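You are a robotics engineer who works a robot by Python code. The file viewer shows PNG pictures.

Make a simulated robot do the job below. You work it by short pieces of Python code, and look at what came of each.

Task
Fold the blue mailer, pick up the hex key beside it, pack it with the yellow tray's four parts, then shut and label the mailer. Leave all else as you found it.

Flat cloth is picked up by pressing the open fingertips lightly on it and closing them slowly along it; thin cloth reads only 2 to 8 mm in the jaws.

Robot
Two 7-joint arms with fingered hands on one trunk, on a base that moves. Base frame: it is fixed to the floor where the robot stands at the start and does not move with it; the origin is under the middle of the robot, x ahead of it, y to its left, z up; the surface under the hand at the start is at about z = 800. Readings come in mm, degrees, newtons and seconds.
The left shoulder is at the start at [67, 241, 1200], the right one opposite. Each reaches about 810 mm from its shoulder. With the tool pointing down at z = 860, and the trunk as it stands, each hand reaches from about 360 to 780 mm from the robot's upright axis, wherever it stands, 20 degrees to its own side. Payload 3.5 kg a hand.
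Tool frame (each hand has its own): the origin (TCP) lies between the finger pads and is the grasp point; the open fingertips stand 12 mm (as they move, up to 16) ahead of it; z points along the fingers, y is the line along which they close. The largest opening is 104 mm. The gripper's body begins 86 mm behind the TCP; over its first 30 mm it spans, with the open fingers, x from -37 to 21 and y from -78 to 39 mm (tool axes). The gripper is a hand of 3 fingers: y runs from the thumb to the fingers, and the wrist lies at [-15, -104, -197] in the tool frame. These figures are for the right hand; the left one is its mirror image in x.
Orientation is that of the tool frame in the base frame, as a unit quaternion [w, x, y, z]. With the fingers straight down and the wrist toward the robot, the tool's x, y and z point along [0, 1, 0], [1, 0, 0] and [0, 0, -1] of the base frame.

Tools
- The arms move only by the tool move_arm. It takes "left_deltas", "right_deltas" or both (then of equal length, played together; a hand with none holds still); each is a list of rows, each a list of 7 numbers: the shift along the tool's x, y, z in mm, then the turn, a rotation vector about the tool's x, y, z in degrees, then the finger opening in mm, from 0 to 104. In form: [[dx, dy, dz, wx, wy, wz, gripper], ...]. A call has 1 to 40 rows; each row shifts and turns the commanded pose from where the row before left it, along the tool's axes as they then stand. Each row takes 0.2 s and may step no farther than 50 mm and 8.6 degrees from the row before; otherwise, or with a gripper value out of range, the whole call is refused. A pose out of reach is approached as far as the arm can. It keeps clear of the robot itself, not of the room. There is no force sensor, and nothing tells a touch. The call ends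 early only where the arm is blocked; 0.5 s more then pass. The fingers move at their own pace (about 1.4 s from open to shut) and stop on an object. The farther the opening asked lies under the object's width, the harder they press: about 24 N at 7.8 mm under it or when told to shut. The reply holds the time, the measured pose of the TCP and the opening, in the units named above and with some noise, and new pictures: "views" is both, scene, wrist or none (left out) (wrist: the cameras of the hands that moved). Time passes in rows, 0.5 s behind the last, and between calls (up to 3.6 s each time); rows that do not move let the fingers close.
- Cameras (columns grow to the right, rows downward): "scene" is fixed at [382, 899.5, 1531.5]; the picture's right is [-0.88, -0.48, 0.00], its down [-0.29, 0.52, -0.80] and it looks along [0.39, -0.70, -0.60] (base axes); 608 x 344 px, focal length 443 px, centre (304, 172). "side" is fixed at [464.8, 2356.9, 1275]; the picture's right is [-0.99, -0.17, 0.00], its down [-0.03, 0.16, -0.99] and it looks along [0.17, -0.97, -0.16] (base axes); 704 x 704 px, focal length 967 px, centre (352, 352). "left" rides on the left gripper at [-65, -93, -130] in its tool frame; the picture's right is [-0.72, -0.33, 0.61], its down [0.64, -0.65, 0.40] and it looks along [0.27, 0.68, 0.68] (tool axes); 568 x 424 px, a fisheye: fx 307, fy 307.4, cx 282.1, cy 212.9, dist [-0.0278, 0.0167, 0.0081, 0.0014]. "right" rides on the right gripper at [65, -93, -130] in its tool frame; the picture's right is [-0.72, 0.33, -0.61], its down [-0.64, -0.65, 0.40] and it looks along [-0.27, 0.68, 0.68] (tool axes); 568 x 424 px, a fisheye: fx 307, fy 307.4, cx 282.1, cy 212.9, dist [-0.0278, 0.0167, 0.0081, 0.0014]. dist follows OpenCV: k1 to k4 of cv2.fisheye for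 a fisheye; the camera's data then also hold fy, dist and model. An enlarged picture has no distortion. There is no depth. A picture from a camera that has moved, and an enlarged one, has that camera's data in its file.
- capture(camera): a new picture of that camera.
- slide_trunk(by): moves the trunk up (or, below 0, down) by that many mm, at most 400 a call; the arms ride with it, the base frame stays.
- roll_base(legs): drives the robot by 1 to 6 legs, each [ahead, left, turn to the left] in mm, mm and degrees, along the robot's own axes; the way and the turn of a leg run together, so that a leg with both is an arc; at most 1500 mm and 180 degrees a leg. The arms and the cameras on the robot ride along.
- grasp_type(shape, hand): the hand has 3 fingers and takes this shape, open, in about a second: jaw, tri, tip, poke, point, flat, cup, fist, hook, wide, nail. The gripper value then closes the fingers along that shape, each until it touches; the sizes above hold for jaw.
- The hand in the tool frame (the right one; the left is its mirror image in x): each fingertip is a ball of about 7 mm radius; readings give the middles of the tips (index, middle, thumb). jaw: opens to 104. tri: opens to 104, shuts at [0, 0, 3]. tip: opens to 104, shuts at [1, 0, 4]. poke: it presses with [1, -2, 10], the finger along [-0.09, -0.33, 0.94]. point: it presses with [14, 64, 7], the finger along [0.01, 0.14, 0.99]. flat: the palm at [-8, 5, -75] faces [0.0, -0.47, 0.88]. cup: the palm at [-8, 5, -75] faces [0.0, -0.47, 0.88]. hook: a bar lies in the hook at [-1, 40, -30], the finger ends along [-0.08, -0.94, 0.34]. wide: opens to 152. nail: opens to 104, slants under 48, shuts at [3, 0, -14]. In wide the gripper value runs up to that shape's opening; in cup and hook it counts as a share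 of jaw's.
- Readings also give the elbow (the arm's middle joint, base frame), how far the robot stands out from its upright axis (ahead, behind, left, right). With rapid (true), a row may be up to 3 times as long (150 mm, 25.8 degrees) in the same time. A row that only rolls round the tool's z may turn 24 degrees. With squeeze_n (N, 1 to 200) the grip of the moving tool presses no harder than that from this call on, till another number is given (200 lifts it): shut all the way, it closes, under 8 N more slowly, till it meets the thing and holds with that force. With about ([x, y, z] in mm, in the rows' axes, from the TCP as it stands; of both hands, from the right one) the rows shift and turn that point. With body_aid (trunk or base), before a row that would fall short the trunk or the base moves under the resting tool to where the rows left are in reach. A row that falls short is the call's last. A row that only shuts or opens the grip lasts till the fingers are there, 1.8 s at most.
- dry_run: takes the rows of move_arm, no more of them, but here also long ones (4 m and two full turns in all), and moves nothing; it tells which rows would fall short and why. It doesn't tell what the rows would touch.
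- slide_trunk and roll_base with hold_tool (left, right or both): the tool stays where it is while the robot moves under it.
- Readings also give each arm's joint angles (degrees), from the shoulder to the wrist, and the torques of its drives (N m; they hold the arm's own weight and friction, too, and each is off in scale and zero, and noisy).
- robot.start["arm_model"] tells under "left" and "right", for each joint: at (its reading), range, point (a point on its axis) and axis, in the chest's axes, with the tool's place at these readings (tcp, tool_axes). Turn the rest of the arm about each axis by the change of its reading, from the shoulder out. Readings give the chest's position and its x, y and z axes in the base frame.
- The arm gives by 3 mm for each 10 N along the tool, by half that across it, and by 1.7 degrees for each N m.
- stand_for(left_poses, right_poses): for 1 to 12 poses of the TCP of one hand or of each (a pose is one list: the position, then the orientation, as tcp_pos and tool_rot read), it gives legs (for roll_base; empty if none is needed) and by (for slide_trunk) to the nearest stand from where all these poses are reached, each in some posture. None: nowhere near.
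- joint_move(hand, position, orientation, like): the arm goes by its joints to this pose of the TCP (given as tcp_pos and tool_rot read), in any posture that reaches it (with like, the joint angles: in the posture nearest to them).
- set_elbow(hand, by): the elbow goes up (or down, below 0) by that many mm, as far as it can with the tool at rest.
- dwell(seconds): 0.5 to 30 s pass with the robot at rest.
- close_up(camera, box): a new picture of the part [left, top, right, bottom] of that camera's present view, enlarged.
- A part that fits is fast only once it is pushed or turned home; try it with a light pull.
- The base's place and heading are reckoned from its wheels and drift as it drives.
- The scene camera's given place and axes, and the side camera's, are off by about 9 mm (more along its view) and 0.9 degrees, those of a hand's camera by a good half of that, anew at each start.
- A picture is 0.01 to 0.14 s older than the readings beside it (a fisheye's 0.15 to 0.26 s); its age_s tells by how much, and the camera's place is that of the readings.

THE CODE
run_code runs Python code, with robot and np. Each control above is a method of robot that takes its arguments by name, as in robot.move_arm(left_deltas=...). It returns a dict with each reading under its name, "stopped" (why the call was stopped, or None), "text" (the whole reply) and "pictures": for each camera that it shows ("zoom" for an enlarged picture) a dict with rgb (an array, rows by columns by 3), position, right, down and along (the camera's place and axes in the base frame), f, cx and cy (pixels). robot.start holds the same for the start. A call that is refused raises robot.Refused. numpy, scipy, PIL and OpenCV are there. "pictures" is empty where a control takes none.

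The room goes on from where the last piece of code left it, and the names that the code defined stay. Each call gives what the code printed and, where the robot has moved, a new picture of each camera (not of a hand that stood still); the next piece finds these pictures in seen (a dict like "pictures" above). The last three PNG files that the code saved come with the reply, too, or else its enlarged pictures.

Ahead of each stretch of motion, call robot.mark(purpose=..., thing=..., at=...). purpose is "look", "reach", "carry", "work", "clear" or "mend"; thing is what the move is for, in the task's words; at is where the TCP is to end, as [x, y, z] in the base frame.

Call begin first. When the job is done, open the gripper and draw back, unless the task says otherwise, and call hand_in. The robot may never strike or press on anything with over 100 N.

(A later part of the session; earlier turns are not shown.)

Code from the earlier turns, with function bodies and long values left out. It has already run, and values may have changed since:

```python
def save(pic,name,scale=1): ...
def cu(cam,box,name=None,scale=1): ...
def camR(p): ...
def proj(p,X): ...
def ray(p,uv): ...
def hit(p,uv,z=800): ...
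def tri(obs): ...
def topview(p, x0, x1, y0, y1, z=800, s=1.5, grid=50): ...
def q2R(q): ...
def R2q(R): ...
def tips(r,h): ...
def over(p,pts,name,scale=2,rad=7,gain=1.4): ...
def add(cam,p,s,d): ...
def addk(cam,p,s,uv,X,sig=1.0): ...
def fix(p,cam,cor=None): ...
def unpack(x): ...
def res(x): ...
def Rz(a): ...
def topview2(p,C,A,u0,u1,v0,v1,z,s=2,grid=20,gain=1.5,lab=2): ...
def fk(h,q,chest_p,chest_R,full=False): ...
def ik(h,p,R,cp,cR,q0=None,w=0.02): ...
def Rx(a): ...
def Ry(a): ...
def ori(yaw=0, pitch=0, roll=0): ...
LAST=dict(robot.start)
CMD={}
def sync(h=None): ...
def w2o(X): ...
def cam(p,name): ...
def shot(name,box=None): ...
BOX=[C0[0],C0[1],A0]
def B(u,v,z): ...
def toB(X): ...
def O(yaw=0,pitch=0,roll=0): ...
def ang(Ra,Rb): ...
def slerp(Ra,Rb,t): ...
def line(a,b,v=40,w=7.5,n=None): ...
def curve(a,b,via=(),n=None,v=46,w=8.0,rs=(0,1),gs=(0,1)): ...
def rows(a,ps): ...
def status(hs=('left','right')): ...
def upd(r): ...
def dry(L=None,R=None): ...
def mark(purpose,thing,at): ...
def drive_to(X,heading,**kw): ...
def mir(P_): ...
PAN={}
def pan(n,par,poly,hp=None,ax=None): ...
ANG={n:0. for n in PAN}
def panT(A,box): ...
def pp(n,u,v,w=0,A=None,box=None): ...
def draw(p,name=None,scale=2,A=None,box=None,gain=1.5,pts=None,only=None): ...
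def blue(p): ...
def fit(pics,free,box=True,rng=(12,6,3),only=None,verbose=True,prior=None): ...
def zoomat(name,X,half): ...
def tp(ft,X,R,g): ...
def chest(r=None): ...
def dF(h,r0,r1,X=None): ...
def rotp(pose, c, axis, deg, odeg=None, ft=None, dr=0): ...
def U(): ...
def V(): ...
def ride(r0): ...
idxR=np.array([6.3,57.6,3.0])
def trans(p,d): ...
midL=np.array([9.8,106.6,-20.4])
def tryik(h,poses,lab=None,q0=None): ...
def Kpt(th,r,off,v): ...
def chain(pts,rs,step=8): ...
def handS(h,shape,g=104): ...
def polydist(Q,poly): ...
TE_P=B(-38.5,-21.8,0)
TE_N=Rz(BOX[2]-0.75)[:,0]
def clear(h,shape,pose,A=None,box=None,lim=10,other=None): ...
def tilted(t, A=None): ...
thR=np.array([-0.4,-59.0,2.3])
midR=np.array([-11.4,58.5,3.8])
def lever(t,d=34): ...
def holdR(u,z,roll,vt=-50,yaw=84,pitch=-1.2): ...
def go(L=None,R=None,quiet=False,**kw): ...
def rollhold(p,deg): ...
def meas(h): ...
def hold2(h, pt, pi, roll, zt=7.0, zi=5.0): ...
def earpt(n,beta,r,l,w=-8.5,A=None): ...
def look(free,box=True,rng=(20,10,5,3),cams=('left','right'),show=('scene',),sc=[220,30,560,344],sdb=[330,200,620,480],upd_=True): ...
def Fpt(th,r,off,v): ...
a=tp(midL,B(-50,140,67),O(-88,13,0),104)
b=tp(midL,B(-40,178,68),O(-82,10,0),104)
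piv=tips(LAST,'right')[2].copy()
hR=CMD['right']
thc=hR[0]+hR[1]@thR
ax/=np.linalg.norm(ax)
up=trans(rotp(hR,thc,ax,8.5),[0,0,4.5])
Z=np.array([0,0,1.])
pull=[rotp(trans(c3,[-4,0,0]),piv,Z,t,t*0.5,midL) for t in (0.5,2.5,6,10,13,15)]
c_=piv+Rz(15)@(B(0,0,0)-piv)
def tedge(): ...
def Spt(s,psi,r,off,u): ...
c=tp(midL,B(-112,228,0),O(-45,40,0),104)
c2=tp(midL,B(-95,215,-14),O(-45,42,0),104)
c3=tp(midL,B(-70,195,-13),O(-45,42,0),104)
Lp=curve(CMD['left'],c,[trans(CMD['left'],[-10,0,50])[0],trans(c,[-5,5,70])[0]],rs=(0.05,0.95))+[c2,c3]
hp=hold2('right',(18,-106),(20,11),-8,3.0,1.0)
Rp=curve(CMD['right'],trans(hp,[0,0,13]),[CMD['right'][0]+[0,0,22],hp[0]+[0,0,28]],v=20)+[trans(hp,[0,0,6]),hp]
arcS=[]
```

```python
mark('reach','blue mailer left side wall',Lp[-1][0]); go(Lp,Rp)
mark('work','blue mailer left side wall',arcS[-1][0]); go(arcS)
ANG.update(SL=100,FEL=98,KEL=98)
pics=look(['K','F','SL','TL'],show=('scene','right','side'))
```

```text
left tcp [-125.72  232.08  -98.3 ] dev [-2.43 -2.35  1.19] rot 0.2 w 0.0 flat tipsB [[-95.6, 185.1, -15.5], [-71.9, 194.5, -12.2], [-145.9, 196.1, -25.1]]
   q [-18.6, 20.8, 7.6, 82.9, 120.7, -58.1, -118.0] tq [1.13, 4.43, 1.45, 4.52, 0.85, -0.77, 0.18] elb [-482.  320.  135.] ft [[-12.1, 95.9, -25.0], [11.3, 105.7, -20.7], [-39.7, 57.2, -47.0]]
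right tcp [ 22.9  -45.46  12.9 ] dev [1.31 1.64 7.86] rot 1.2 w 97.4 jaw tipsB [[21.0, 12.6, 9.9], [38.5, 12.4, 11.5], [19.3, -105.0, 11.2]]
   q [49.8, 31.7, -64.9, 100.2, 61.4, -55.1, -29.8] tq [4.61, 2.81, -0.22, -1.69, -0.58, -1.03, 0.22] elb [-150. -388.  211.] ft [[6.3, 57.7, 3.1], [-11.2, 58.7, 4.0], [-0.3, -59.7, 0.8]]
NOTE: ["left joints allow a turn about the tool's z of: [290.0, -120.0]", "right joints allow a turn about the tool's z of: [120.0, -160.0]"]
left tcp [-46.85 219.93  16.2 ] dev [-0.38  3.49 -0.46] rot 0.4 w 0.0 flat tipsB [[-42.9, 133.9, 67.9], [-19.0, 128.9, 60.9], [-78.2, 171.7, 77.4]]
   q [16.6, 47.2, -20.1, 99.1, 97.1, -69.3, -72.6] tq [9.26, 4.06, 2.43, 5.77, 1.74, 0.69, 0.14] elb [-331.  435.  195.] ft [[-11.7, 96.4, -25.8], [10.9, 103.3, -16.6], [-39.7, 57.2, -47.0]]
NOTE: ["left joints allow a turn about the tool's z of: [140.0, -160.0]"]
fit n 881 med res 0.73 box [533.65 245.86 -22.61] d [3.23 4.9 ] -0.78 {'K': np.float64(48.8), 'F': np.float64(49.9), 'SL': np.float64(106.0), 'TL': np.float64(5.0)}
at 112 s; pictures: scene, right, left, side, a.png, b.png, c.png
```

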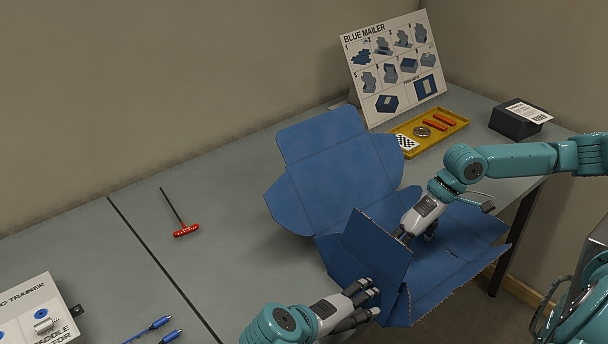

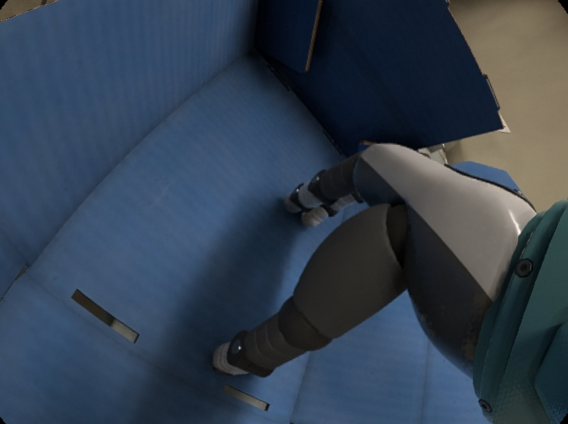

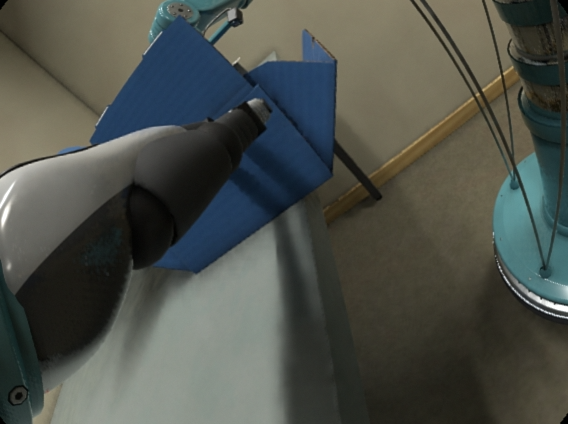

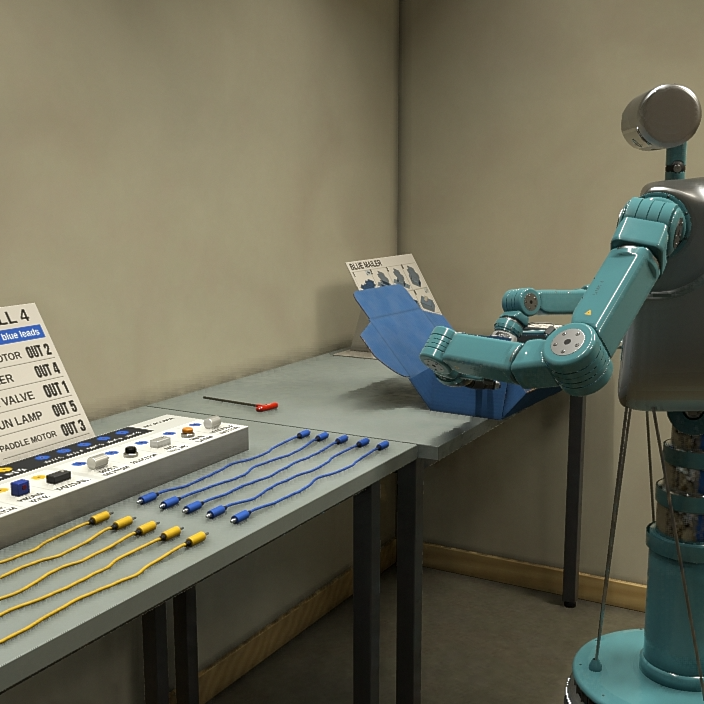

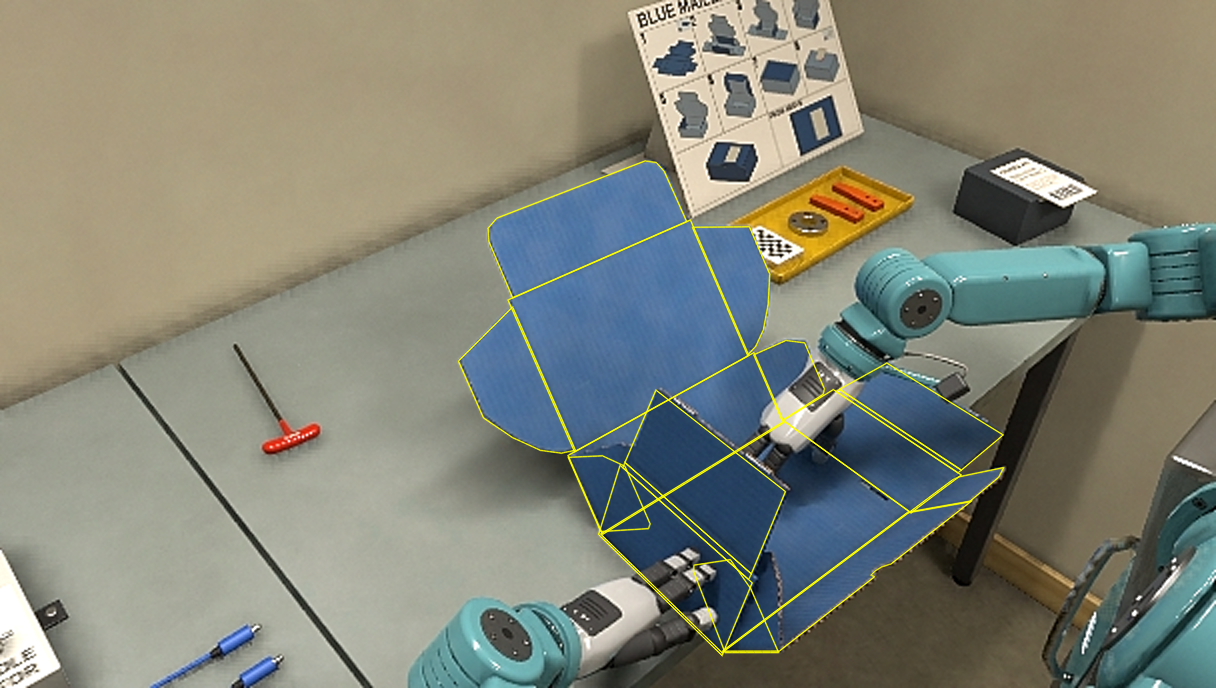

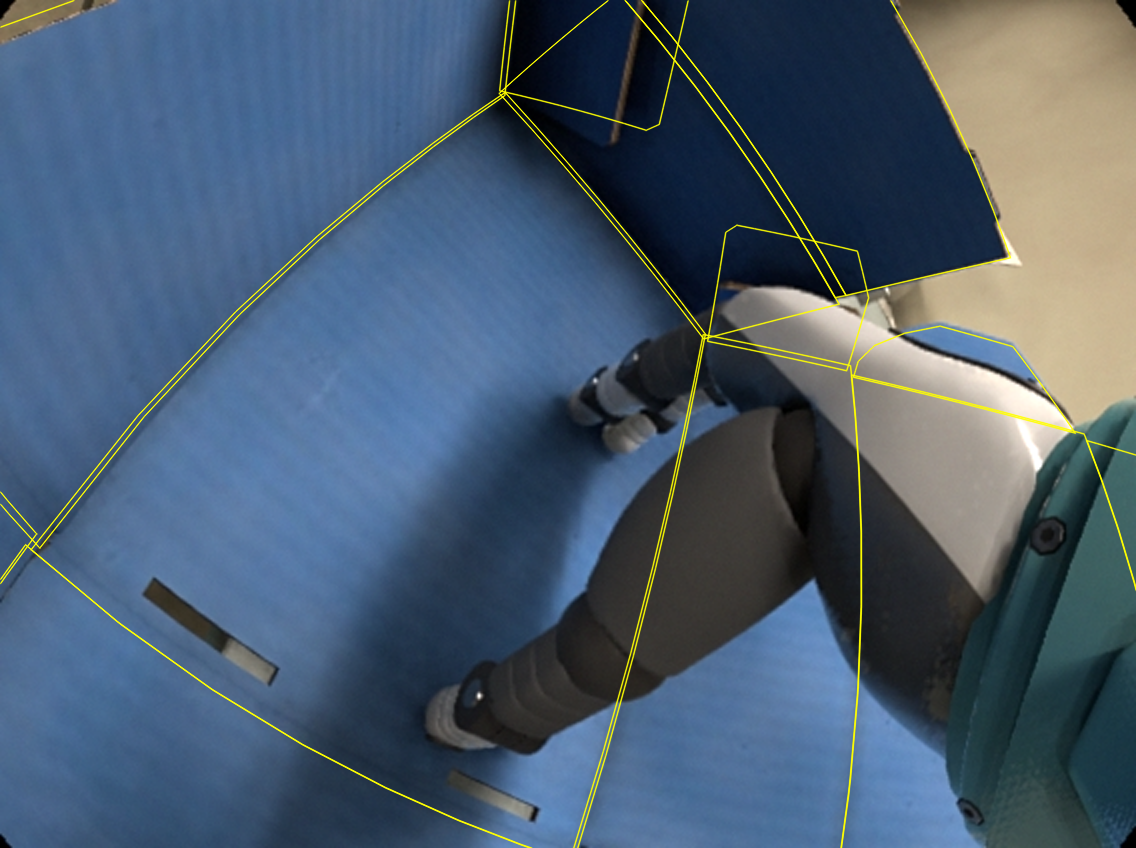

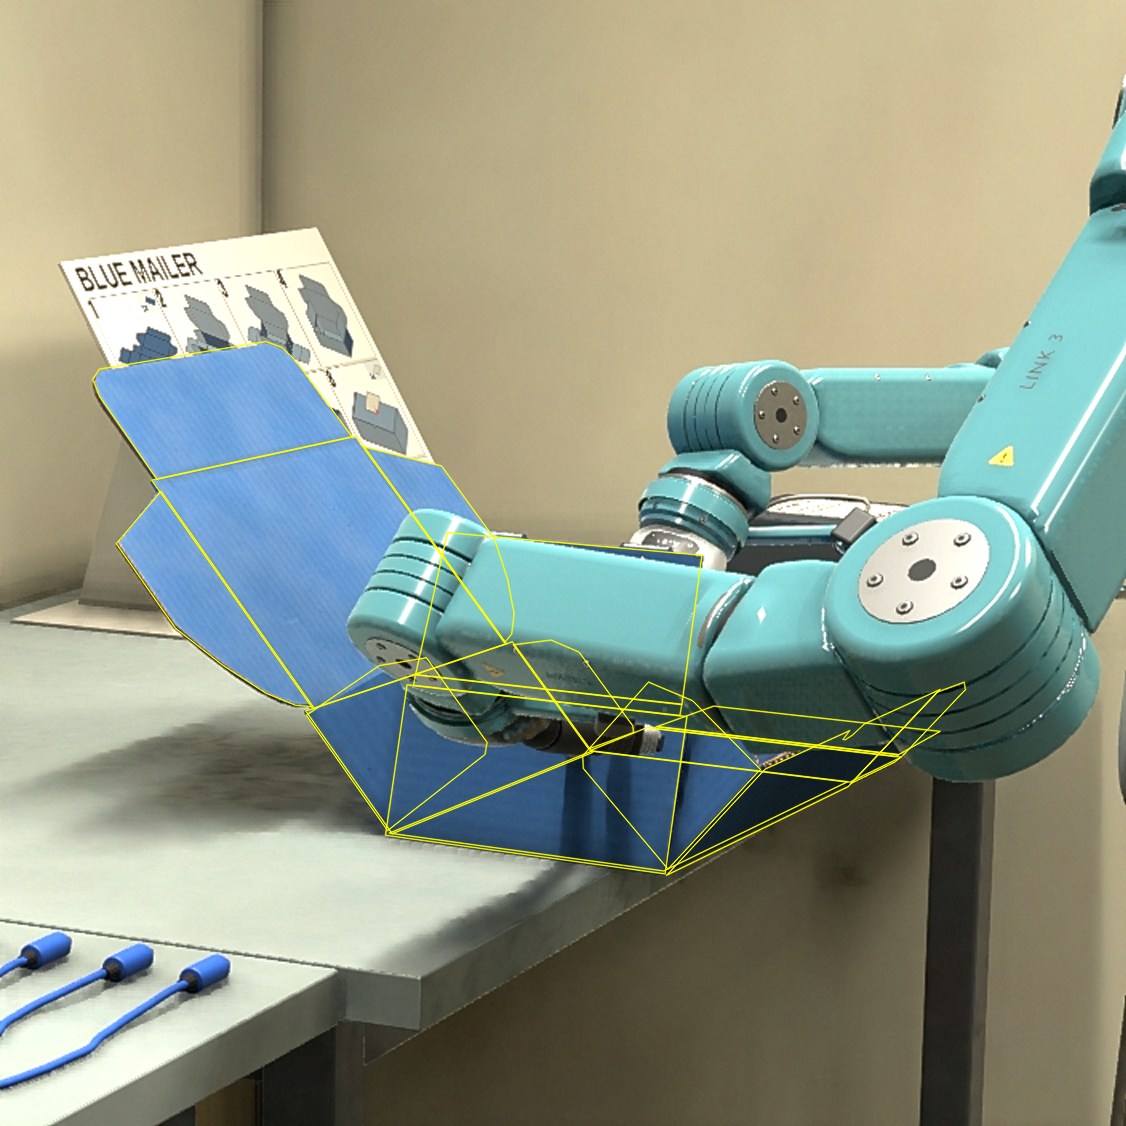

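```python
for i in range(3):
    upd(robot.dwell(seconds=7))
    print(LAST['t'],LAST['left_joint torques'],LAST['left_fingertips'][1],toB(LAST['left_tcp_pos']))
    pics=look(['K','F','SL','TL'],show=(),upd_=False,rng=(6,3))
```

```text
120.8 [7.92, 6.02, 2.03, 4.09, 0.57, -0.12, 0.08] [11.3, 106.2, -19.7] [-52.39 212.31  18.7 ]
fit n 827 med res 0.68 box [532.53 245.06 -22.3 ] d [-0.73 -1.17] 0.3 {'K': np.float64(47.2), 'F': np.float64(48.7), 'SL': np.float64(103.0), 'TL': np.float64(12.3)}
129.3 [8.18, 5.97, 2.49, 4.1, 0.84, 0.18, 0.1] [11.6, 107.0, -21.1] [-52.46 212.72  18.  ]
fit n 865 med res 0.81 box [532.56 245.96 -22.26] d [-1.05 -0.33] 0.35 {'K': np.float64(45.8), 'F': np.float64(47.6), 'SL': np.float64(104.7), 'TL': np.float64(7.8)}
138.1 [8.76, 6.01, 2.55, 5.12, 1.29, 0.17, 0.15] [10.8, 106.2, -18.7] [-52.91 213.29  17.9 ]
fit n 843 med res 0.61 box [532.49 245.75 -22.23] d [-1.03 -0.54] 0.38 {'K': np.float64(44.4), 'F': np.float64(46.6), 'SL': np.float64(105.2), 'TL': np.float64(4.9)}
at 138 s; pictures: scene, right, side, 251_zoom.png, 255_zoom.png, 256_zoom.png
```

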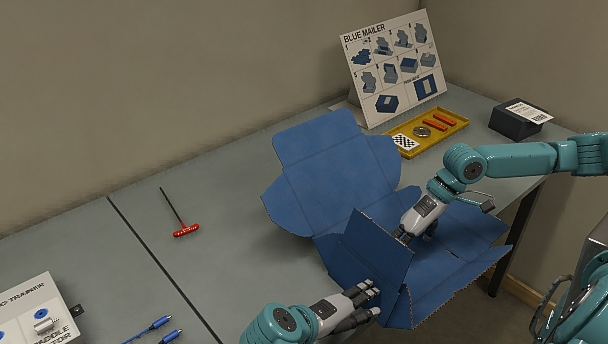

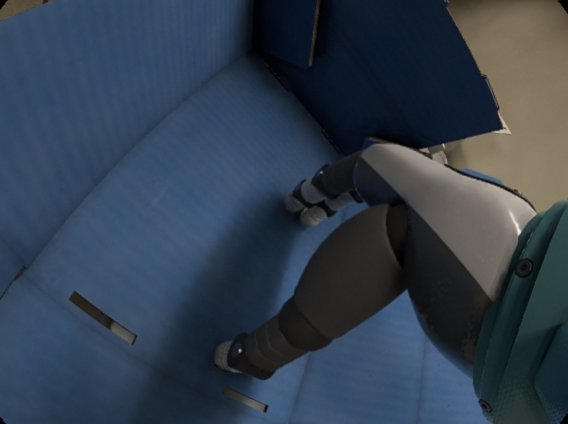

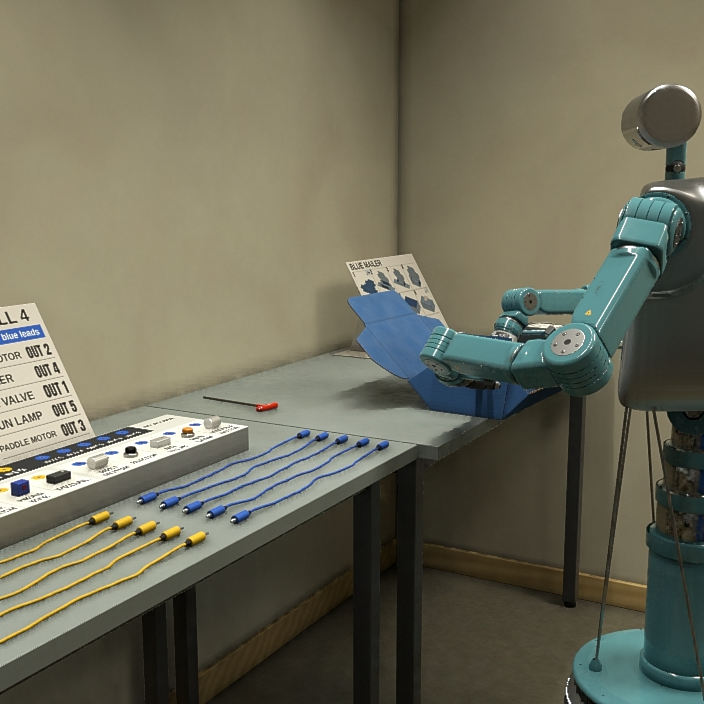

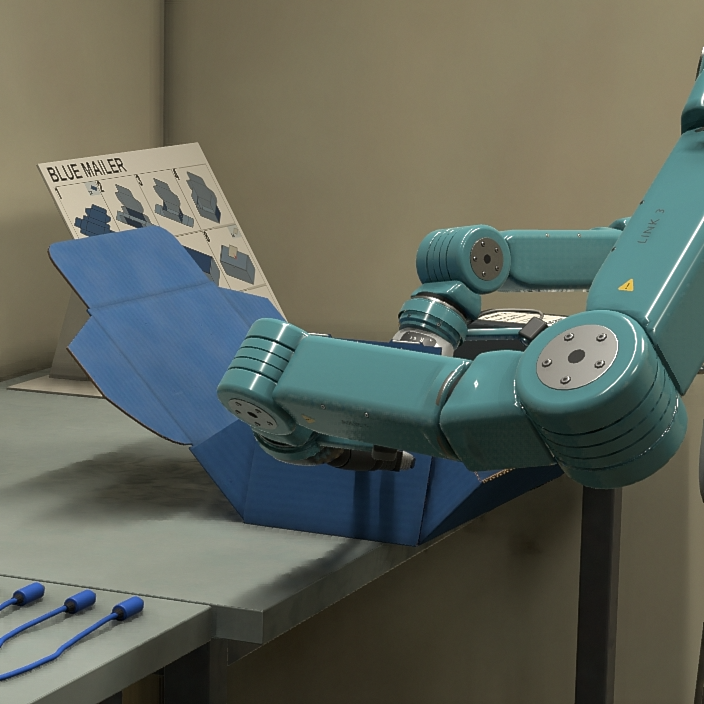

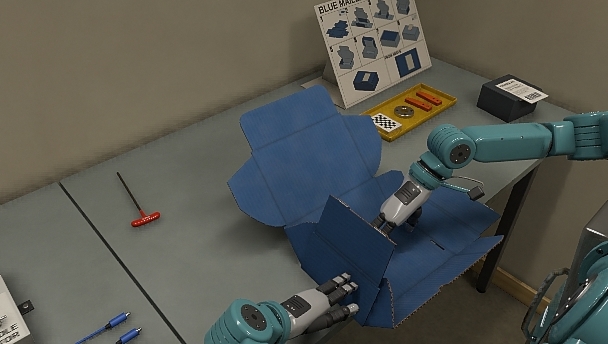

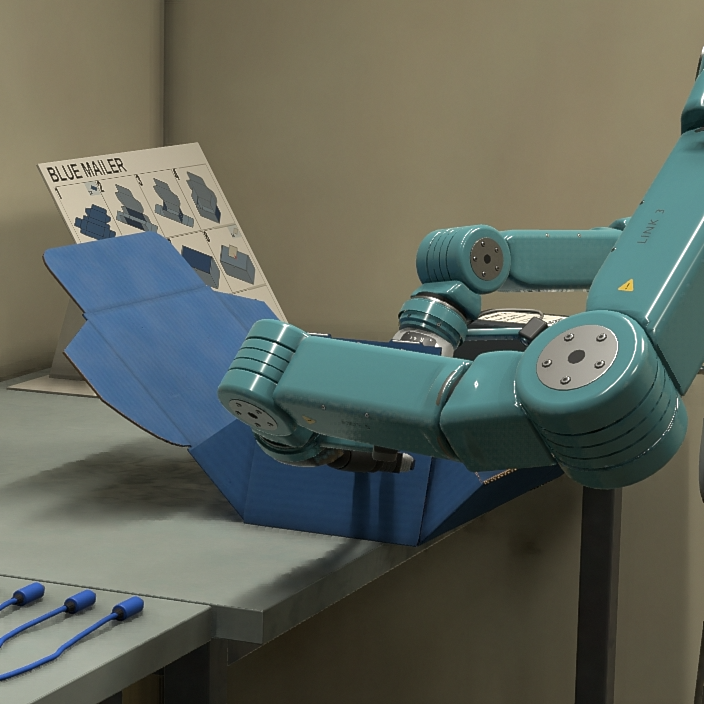

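```python
rel=[tp(midL,Spt(1,psi,r,off,-22),O(yw,pi,0),104) for psi,r,off,yw,pi in((92,64,8.5,-78,17),(76,64,8.5,-76,19),(60,64,9,-74,21),(46,66,14,-72,22))]
mark('clear','blue mailer left side wall',rel[-1][0]); go(rel)
ANG.update(SL=58,TL=0,FEL=72,KEL=72,K=50,F=52)
pics=look(['K','F','SL','TL'],show=('scene','right','side'),rng=(30,15,8,4,3))
print(clear('left','flat',meas('left')))
```

```text
left tcp [-60.91 268.67 -17.9 ] dev [-1.41 -0.95  1.7 ] rot 0.4 w 0.0 flat tipsB [[-46.1, 189.5, 39.9], [-22.0, 186.2, 39.8], [-87.2, 222.6, 47.2]]
   q [8.1, 46.8, -11.6, 87.6, 106.7, -68.5, -87.7] tq [8.34, 8.87, 2.79, 4.35, 0.82, 0.09, 0.23] elb [-372.  425.  189.] ft [[-10.8, 95.6, -23.9], [11.0, 105.5, -20.0], [-39.7, 57.2, -47.0]]
NOTE: ["left joints allow a turn about the tool's z of: [120.0, -50.0]"]
fit n 867 med res 0.54 box [532.72 243.17 -22.36] d [ 0.17 -2.84] 0.25 {'K': np.float64(44.0), 'F': np.float64(46.0), 'SL': np.float64(61.4), 'TL': np.float64(-1.2)}
{}
at 141 s; pictures: scene, left, side, a.png, b.png, c.png
```

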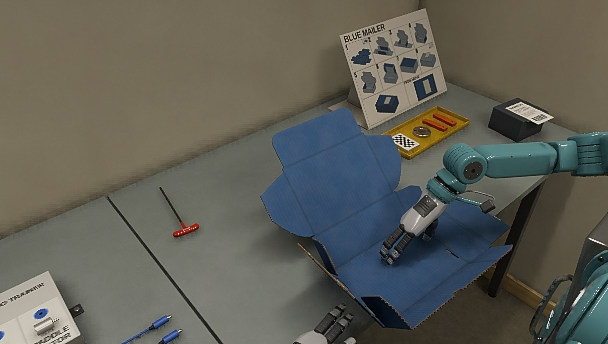

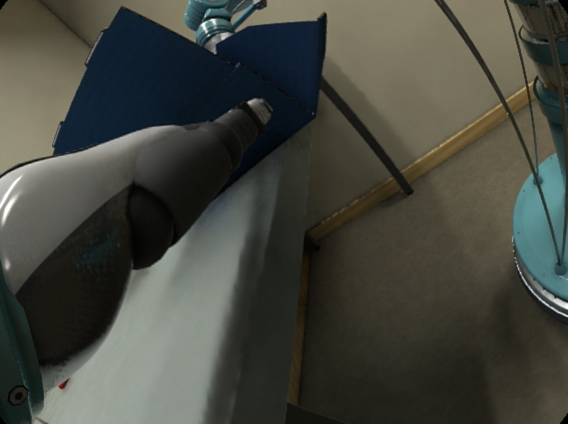

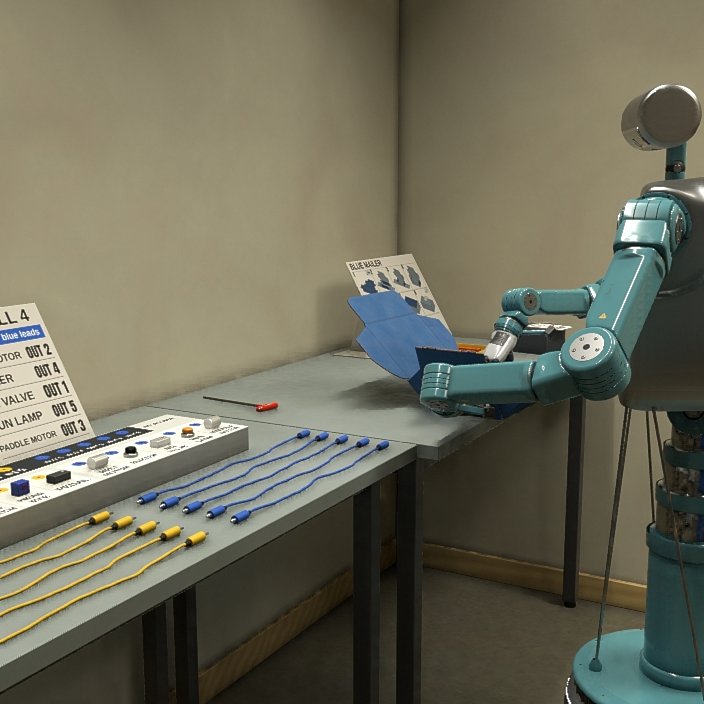

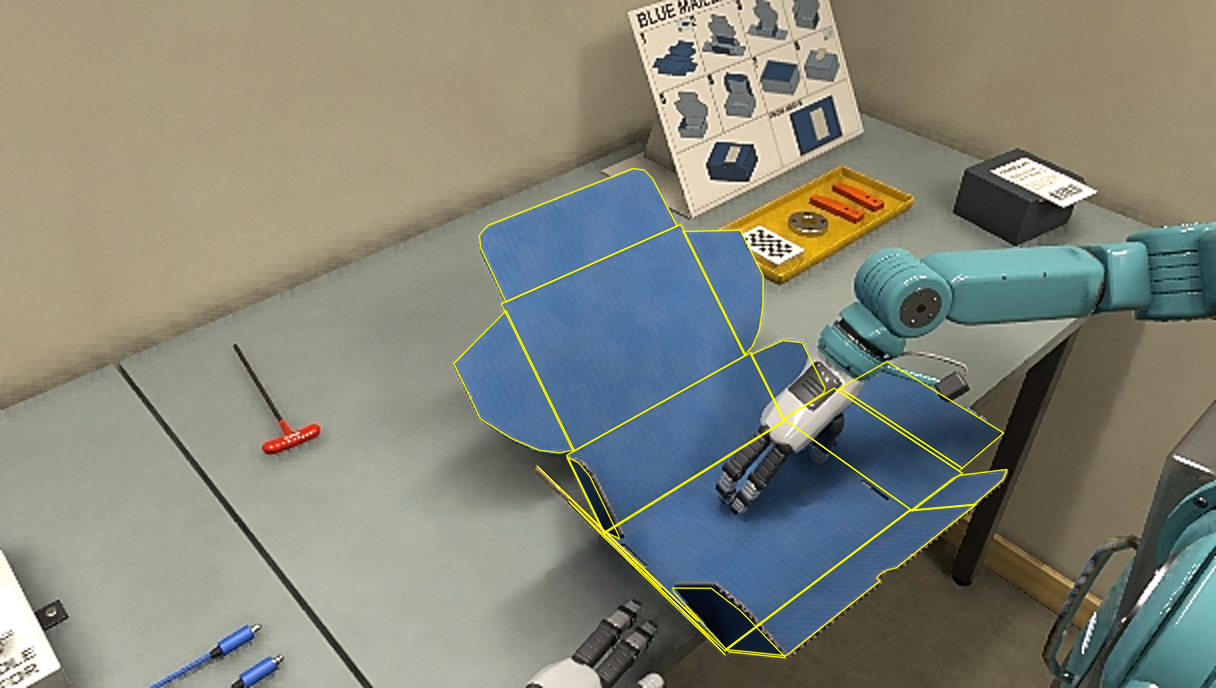

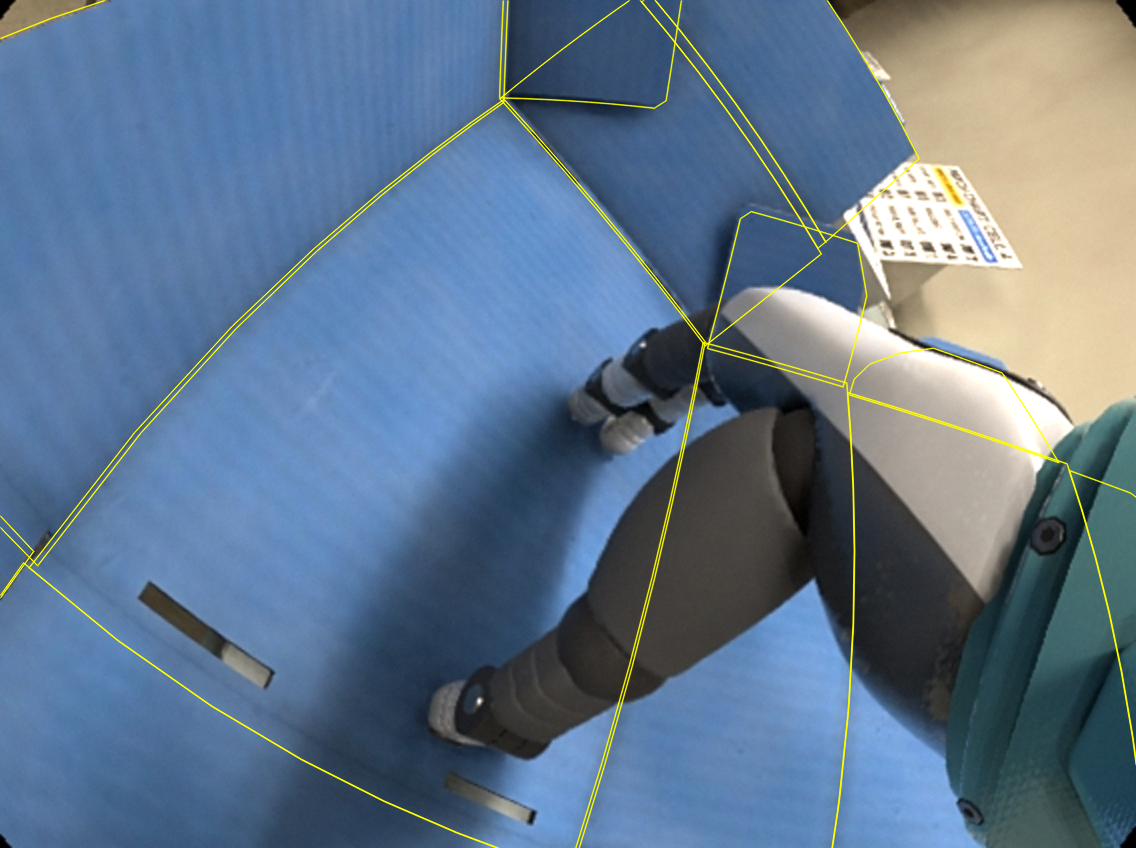

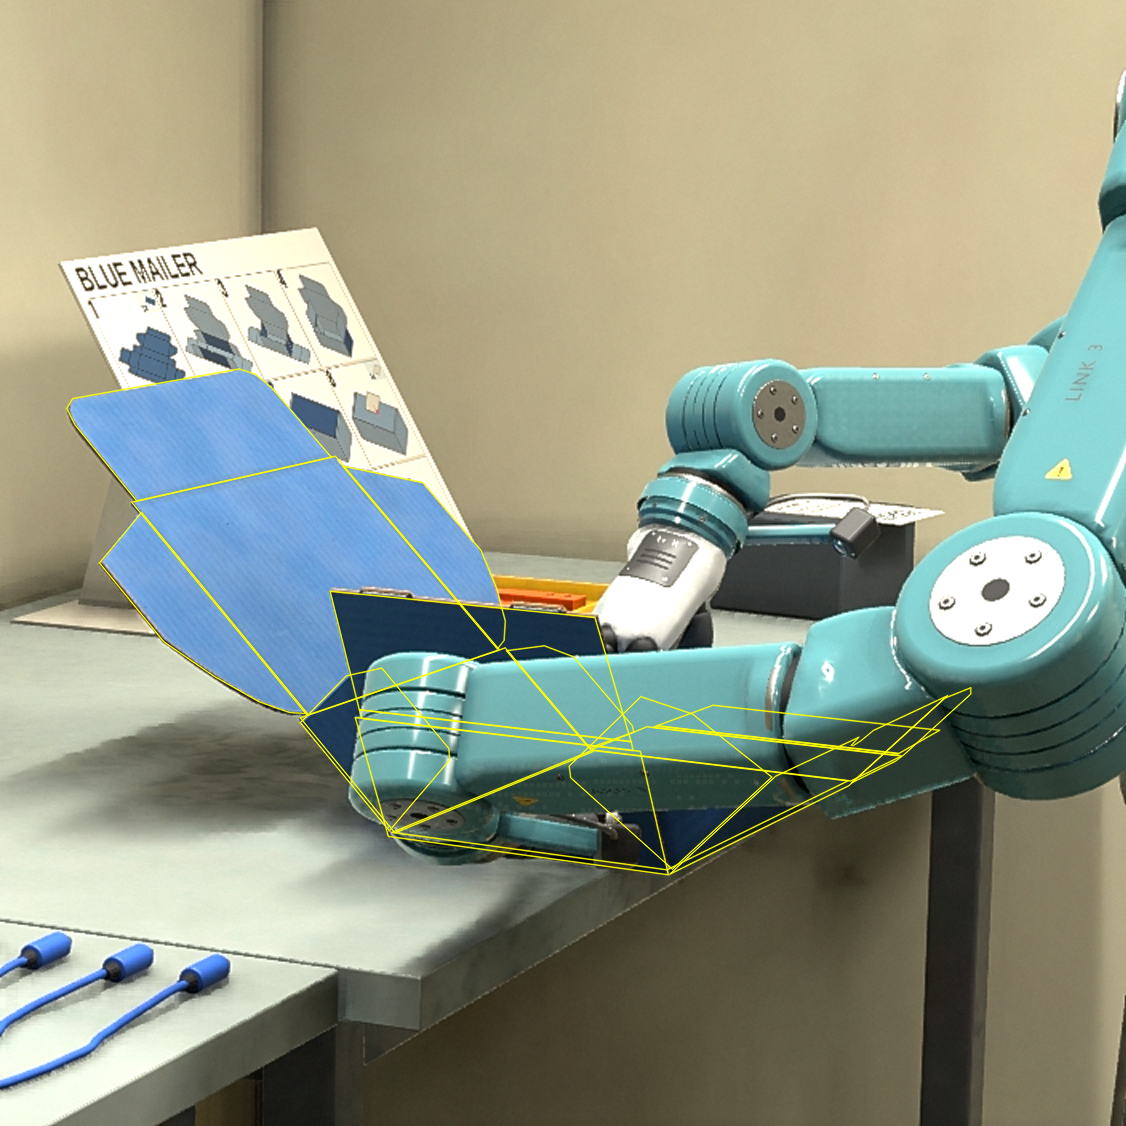

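```python
print(BOX, ANG)
status()
```

```text
[np.float64(532.7171860900933), np.float64(243.172997076425), np.float64(-22.355948849835205)] {'base': 0.0, 'F': np.float64(46.0072954134883), 'K': np.float64(44.01049911074815), 'lid': np.float64(-0.0020733876344271136), 'tuck': 0.0, 'FEL': 72, 'KEL': 72, 'SL': np.float64(61.42499364006464), 'TL': np.float64(-1.1679259878467805), 'IL': 0.0, 'DL': 0.0, 'FER': 0, 'KER': np.float64(-3.11532103164288), 'SR': 0.0, 'TR': 0.0, 'IR': 0.0, 'DR': 0.0, 'tx': 0.0, 'ty': 0.0, 'dz': 0.0}
left tcp [-59.89 271.77 -17.9 ] dev [-1.41 -0.95  1.7 ] rot 0.4 w 0.0 flat tipsB [[-45.4, 192.5, 39.9], [-21.4, 189.1, 39.8], [-86.4, 225.8, 47.2]]
   q [8.1, 46.8, -11.6, 87.6, 106.7, -68.5, -87.7] tq [8.34, 8.87, 2.79, 4.35, 0.82, 0.09, 0.23] elb [-370.  429.  189.] ft [[-10.8, 95.6, -23.9], [11.0, 105.5, -20.0], [-39.7, 57.2, -47.0]]
right tcp [ 21.78 -46.16  12.4 ] dev [3.08 2.82 7.36] rot 0.9 w 90.3 jaw tipsB [[19.7, 11.8, 9.2], [36.8, 11.8, 10.5], [17.2, -102.8, 10.4]]
   q [50.3, 31.4, -64.8, 100.4, 60.9, -55.8, -28.8] tq [1.78, 4.32, -1.43, -1.25, 0.12, -1.68, 0.28] elb [-144. -389.  211.] ft [[6.3, 57.7, 3.1], [-10.8, 58.8, 4.2], [1.1, -56.8, 1.1]]
at 141 s; pictures: none, as the robot has not moved
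```

```python
from PIL import Image
p=shot('scene',[220,30,560,344]); Image.fromarray(p['rgb']).resize((1020,int(1020*p['rgb'].shape[0]/p['rgb'].shape[1]))).save('a.png')
p=shot('left'); q=shot('right')
Image.fromarray(np.hstack([p['rgb'],q['rgb']])).resize((1704,636)).save('b.png')
p=shot('scene',[350,55,440,120]); Image.fromarray(p['rgb']).save('c.png'); print(p['rgb'].shape)
for n,d in PAN.items(): print(n,d['par'],d.get('hp'),d.get('ax'),np.round(d['poly'],1).tolist())
```

```text
(344, 608, 3)
base None None None [[-81.5, -130.0], [81.5, -130.0], [81.5, 130.0], [-81.5, 130.0]]
F base (-81.5, 0) (0, 1) [[-81.5, -128.5], [-81.5, 128.5], [-164.0, 128.5], [-164.0, 11.0], [-156.0, 7.0], [-154.0, 0.0], [-156.0, -7.0], [-164.0, -11.0], [-164.0, -128.5]]
K base (81.5, 0) (0, -1) [[81.5, -128.5], [165.0, -128.5], [165.0, 128.5], [81.5, 128.5]]
lid K (165, 0) (0, -1) [[165.0, -120.5], [325.0, -120.5], [325.0, 120.5], [165.0, 120.5]]
tuck lid (325, 0) (0, -1) [[325.0, -115.0], [384.0, -114.0], [396.0, -109.0], [402.0, -96.0], [402.0, 96.0], [396.0, 109.0], [384.0, 114.0], [325.0, 115.0]]
FEL F (0, 127) (1, 0) [[-84.5, 127.0], [-84.5, 199.0], [-89.0, 204.0], [-146.3, 204.0], [-158.5, 179.0], [-162.0, 127.0]]
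KEL K (0, 127) (1, 0) [[84.5, 127.0], [163.0, 127.0], [159.0, 179.0], [146.0, 204.0], [89.0, 204.0], [84.5, 199.0]]
SL base (0, 130) (1, 0) [[-83.0, 130.0], [83.0, 130.0], [83.0, 213.5], [-83.0, 213.5]]
TL SL (0, 213.5) (1, 0) [[-79.0, 213.5], [79.0, 213.5], [79.0, 219.5], [-79.0, 219.5]]
IL TL (0, 219.5) (1, 0) [[-79.0, 219.5], [79.0, 219.5], [75.6, 300.4], [-75.6, 300.4]]
DL lid (0, 119) (1, 0) [[166.0, 119.0], [317.0, 119.0], [291.6, 193.0], [234.0, 193.0], [205.0, 174.0], [182.0, 153.0], [170.0, 134.0]]
FER F (0, -127) (-1, 0) [[-162.0, -127.0], [-158.5, -179.0], [-146.3, -204.0], [-89.0, -204.0], [-84.5, -199.0], [-84.5, -127.0]]
KER K (0, -127) (-1, 0) [[84.5, -199.0], [89.0, -204.0], [146.0, -204.0], [159.0, -179.0], [163.0, -127.0], [84.5, -127.0]]
SR base (0, -130) (-1, 0) [[-83.0, -213.5], [83.0, -213.5], [83.0, -130.0], [-83.0, -130.0]]
TR SR (0, -213.5) (-1, 0) [[-79.0, -219.5], [79.0, -219.5], [79.0, -213.5], [-79.0, -213.5]]
IR TR (0, -219.5) (-1, 0) [[-75.6, -300.4], [75.6, -300.4], [79.0, -219.5], [-79.0, -219.5]]
DR lid (0, -119) (-1, 0) [[170.0, -134.0], [182.0, -153.0], [205.0, -174.0], [234.0, -193.0], [291.6, -193.0], [317.0, -119.0], [166.0, -119.0]]
at 144 s; pictures: a.png, b.png, c.png
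```

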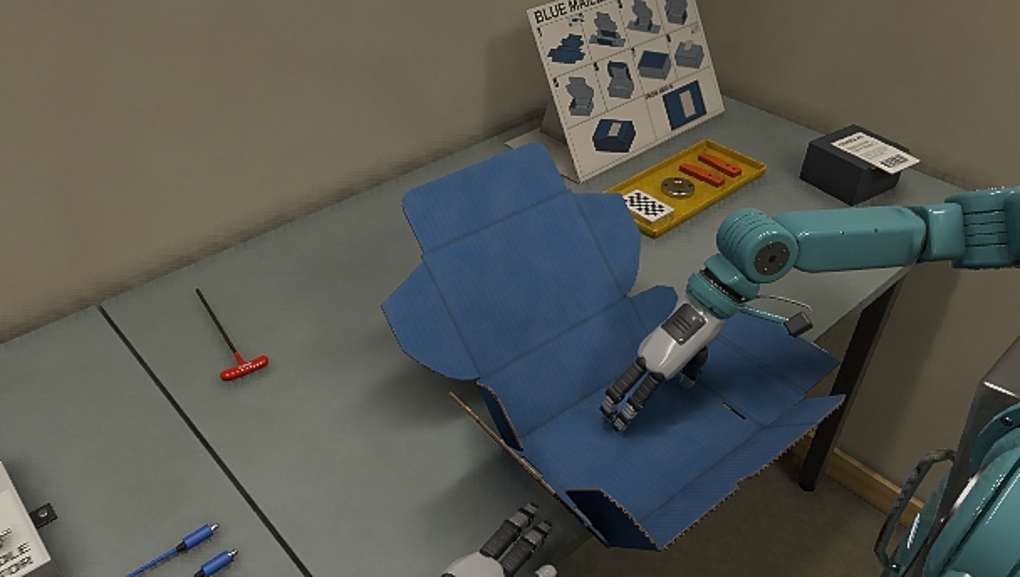

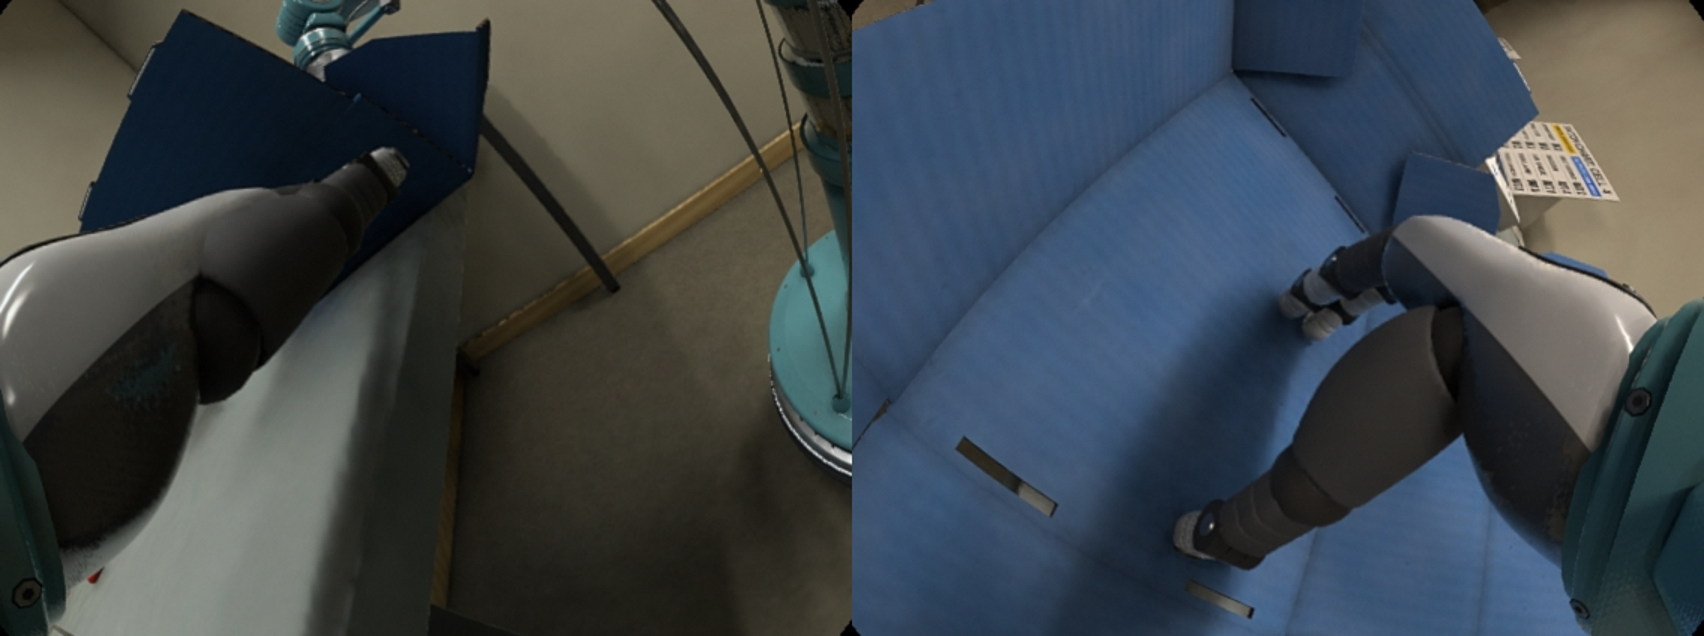

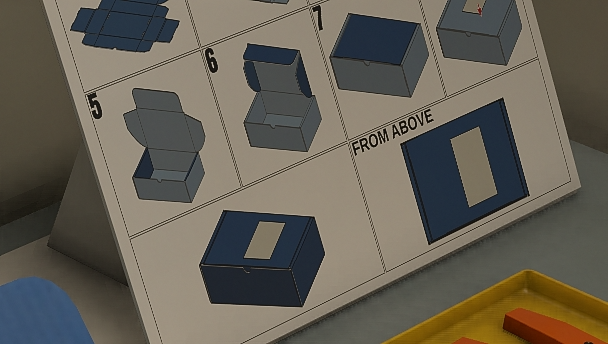

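```python
am=robot.start['arm_model']['right']; print([j['range'] for j in am['joints']] if 'joints' in am else am)
print(idxR,midR,thR); tedge()
thW=np.array([0,-84,-14.]); idW=np.array([6,83,-13.]); mdW=np.array([-11,83,-13.])
ps=[];lab=[]
for b in (-8,45,90,110):
    ps.append(tp(thR,earpt('FER',b,55,62,-9.5),O(0,5,65),104)); lab.append('F%d'%b)
for b in (-8,45,90,110):
    ps.append(tp(idxR,earpt('KER',b,55,62,-8.5),O(0,5,65),104)); lab.append('K%d'%b)
for u in (70,40,0):
    ps.append((B(u,-130,97),O(0,5,85),104)); lab.append('Q%d'%u)
tryik('right',ps,lab)
for p,l in zip(ps,lab):
    A=dict(ANG); 
    if l[0] in 'FK': A[l[0]+'ER']=max(0,int(l[1:]))
    print(l,toB(p[0]).round(),clear('right','jaw',p,A,lim=8))
```

```text
{'at': [39.45, 9.15, -34.88, 124.59, 5.1, -115.16, 37.8], 'range': [[-66.0, 170.0], [-23.0, 147.0], [-147.0, 147.0], [2.0, 144.0], [-164.0, 164.0], [-115.0, 115.0], [-172.0, 172.0]], 'point': [[20.0, -173.5, 0.0], [20.0, -240.5, 0.0], [76.8, -254.9, -69.0], [229.1, -272.3, -217.0], [274.1, -217.4, -156.0], [314.4, -112.3, -3.8], [352.9, -112.3, -43.1]], 'axis': [[0.0, -1.0, 0.0], [-0.7722, 0.0, -0.6354], [0.6273, -0.159, -0.7624], [0.3587, -0.81, 0.464], [0.2129, 0.555, 0.8042], [0.438, -0.7899, 0.4292], [0.7, 0.0001, -0.7142]], 'slides': [False, False, False, False, False, False, False], 'tcp': [443.5, -97.2, -185.9], 'tool_axes': [[-0.0004, 1.0, -0.0003], [0.9916, 0.0004, 0.1292], [0.1292, -0.0002, -0.9916]]}
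[ 6.3 57.6  3. ] [-11.4  58.5   3.8] [ -0.4 -59.    2.3]
table edge u at v= [(-300, -27.2), (-130, -36.3), (0, -43.2), (130, -50.1), (300, -59.2)]
F-8 err 0.0 [ 15  72 -69 116  80  26  37] elb [-300. -547.  287.] wr [-195. -370.   98.]
F45 err 0.0 [ 21  73 -66 120  94  18  29] elb [-288. -548.  296.] wr [-156. -360.  136.]
F90 err 0.0 [ 35  69 -77 123 122  20   3] elb [-257. -535.  285.] wr [-138. -319.  153.]
F110 err 0.0 [ 39  65 -81 123 129  23  -5] elb [-244. -526.  275.] wr [-138. -298.  153.]
K-8 err 0.1 [  61   58 -106   91   77   26   62] elb [-185. -500.  288.] wr [ -46. -364.   86.]
K45 err 0.0 [  62   65 -105  107   94   24   42] elb [-209. -524.  310.] wr [ -84. -354.  126.]
K90 err 0.0 [  67   63 -110  115  115   28   21] elb [-194. -516.  311.] wr [-101. -313.  143.]
K110 err 0.0 [  68   59 -111  115  121   30   15] elb [-180. -504.  305.] wr [-100. -291.  143.]
Q70 err 0.0 [  71   53 -118   97   86   43   68] elb [-154. -481.  301.] wr [ -51. -318.   98.]
Q40 err 0.0 [  70   55 -119  103   88   44   63] elb [-166. -492.  301.] wr [ -81. -318.   98.]
Q0 err 0.0 [  67   58 -120  110   89   47   56] elb [-182. -503.  299.] wr [-121. -318.   98.]
F-8 [ -74. -194.   32.] {'thb:FER': -2.3}
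F45 [ -34. -184.   70.] {'thb:FER': -0.2}
F90 [ -17. -143.   88.] {'thb:FER': 0.1}
F110 [ -17. -121.   87.] {'thb:FER': 0.2}
K-8 [  75. -188.   21.] {'mid:table': 4.4, 'idx:KER': -2.5, 'thb:SR': 6.9}
K45 [  37. -178.   60.] {'idx:KER': 0.4}
K90 [  20. -136.   78.] {'mid:KER': 6.5, 'idx:KER': 0.2}
K110 [  21. -115.   77.] {'mid:KER': 1.8, 'idx:KER': -0.0}
Q70 [  70. -130.   97.] {}
Q40 [  40. -130.   97.] {}
Q0 [  -0. -130.   97.] {}
at 144 s; pictures: none, as the robot has not moved
```

```python
def chk(h,shape,ps,A=None,lim=6,other=None,every=1):
    for i,p in enumerate(ps):
        if i%every: continue
        Ai=A[i] if isinstance(A,list) else A
        c=clear(h,shape,p,Ai,lim=lim,other=None if other is None else (other[0],other[1],other[2][min(i,len(other[2])-1)]))
        if c: print(h,i,toB(p[0]).round(),c)
sync('left')
HL=hold2('left',(20,72),(20,-45),8,zt=6,zi=4.5)
preL=(HL[0]+U()*0+V()*25+Z*165,HL[1],104.)
a=CMD['left']; a=(a[0],a[1],104.)
L=curve(a,preL,via=[a[0]+V()*110+Z*90,a[0]+V()*70+Z*260,preL[0]+V()*90+Z*45])
b=CMD['right']
preR=tp(thR,B(-128,-240,40),O(0,5,65),104)
R_=curve(b,preR,via=[b[0]+Z*110,B(-10,-190,150),preR[0]+Z*50-V()*15],rs=(0.1,1))
print(len(L),len(R_))
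n=max(len(L),len(R_)); L=curve(a,preL,via=[a[0]+V()*110+Z*90,a[0]+V()*70+Z*260,preL[0]+V()*90+Z*45],n=n); R_=curve(b,preR,via=[b[0]+Z*110,B(-10,-190,150),preR[0]+Z*50-V()*15],rs=(0.1,1),n=n)
chk('left','flat',L,other=('right','jaw',R_),lim=12); chk('right','jaw',R_,lim=12)
print('pre jaw',clear('left','jaw',preL,lim=20),'hold',clear('left','jaw',HL,lim=15))
dry(L,R_); tryik('left',[preL,HL]); print(a[2],CMD['left'][2],LAST['left_width'])
```

```text
14 16
left 4 [-54. 325.  98.] {'mid:IL': 10.6}
right 0 [ 18. -50.  22.] {'mid:base': 9.1, 'idx:base': 7.7, 'idx:table': 10.7, 'thb:base': 8.9, 'thb:table': 11.9}
pre jaw {} hold {'mid:base': -4.1, 'mid:table': -1.1, 'idx:base': -5.5, 'idx:table': -2.5, 'thb:base': -4.8, 'thb:table': -1.8}
dry 16 rows: every row is in reach
left fingertips at the last pose, as now bent (base frame): [[524.0, 183.0, 994.0], [542.0, 167.0, 993.0], [507.0, 231.0, 1013.0]]
right fingertips at the last pose, as now bent (base frame): [[431.0, 20.0, 849.0], [429.0, 13.0, 833.0], [326.0, 68.0, 842.0]]
0 err 0.0 [ 53  18 -37 106  66 -93 -34] elb [-164.  303.  215.] wr [  4. 142. 371.]
1 err 0.0 [ 39  16 -45  92  56 -73 -49] elb [-214.  287.  163.] wr [  4. 117. 206.]
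104.0 104.0 0.0
at 146 s; pictures: scene, side
```

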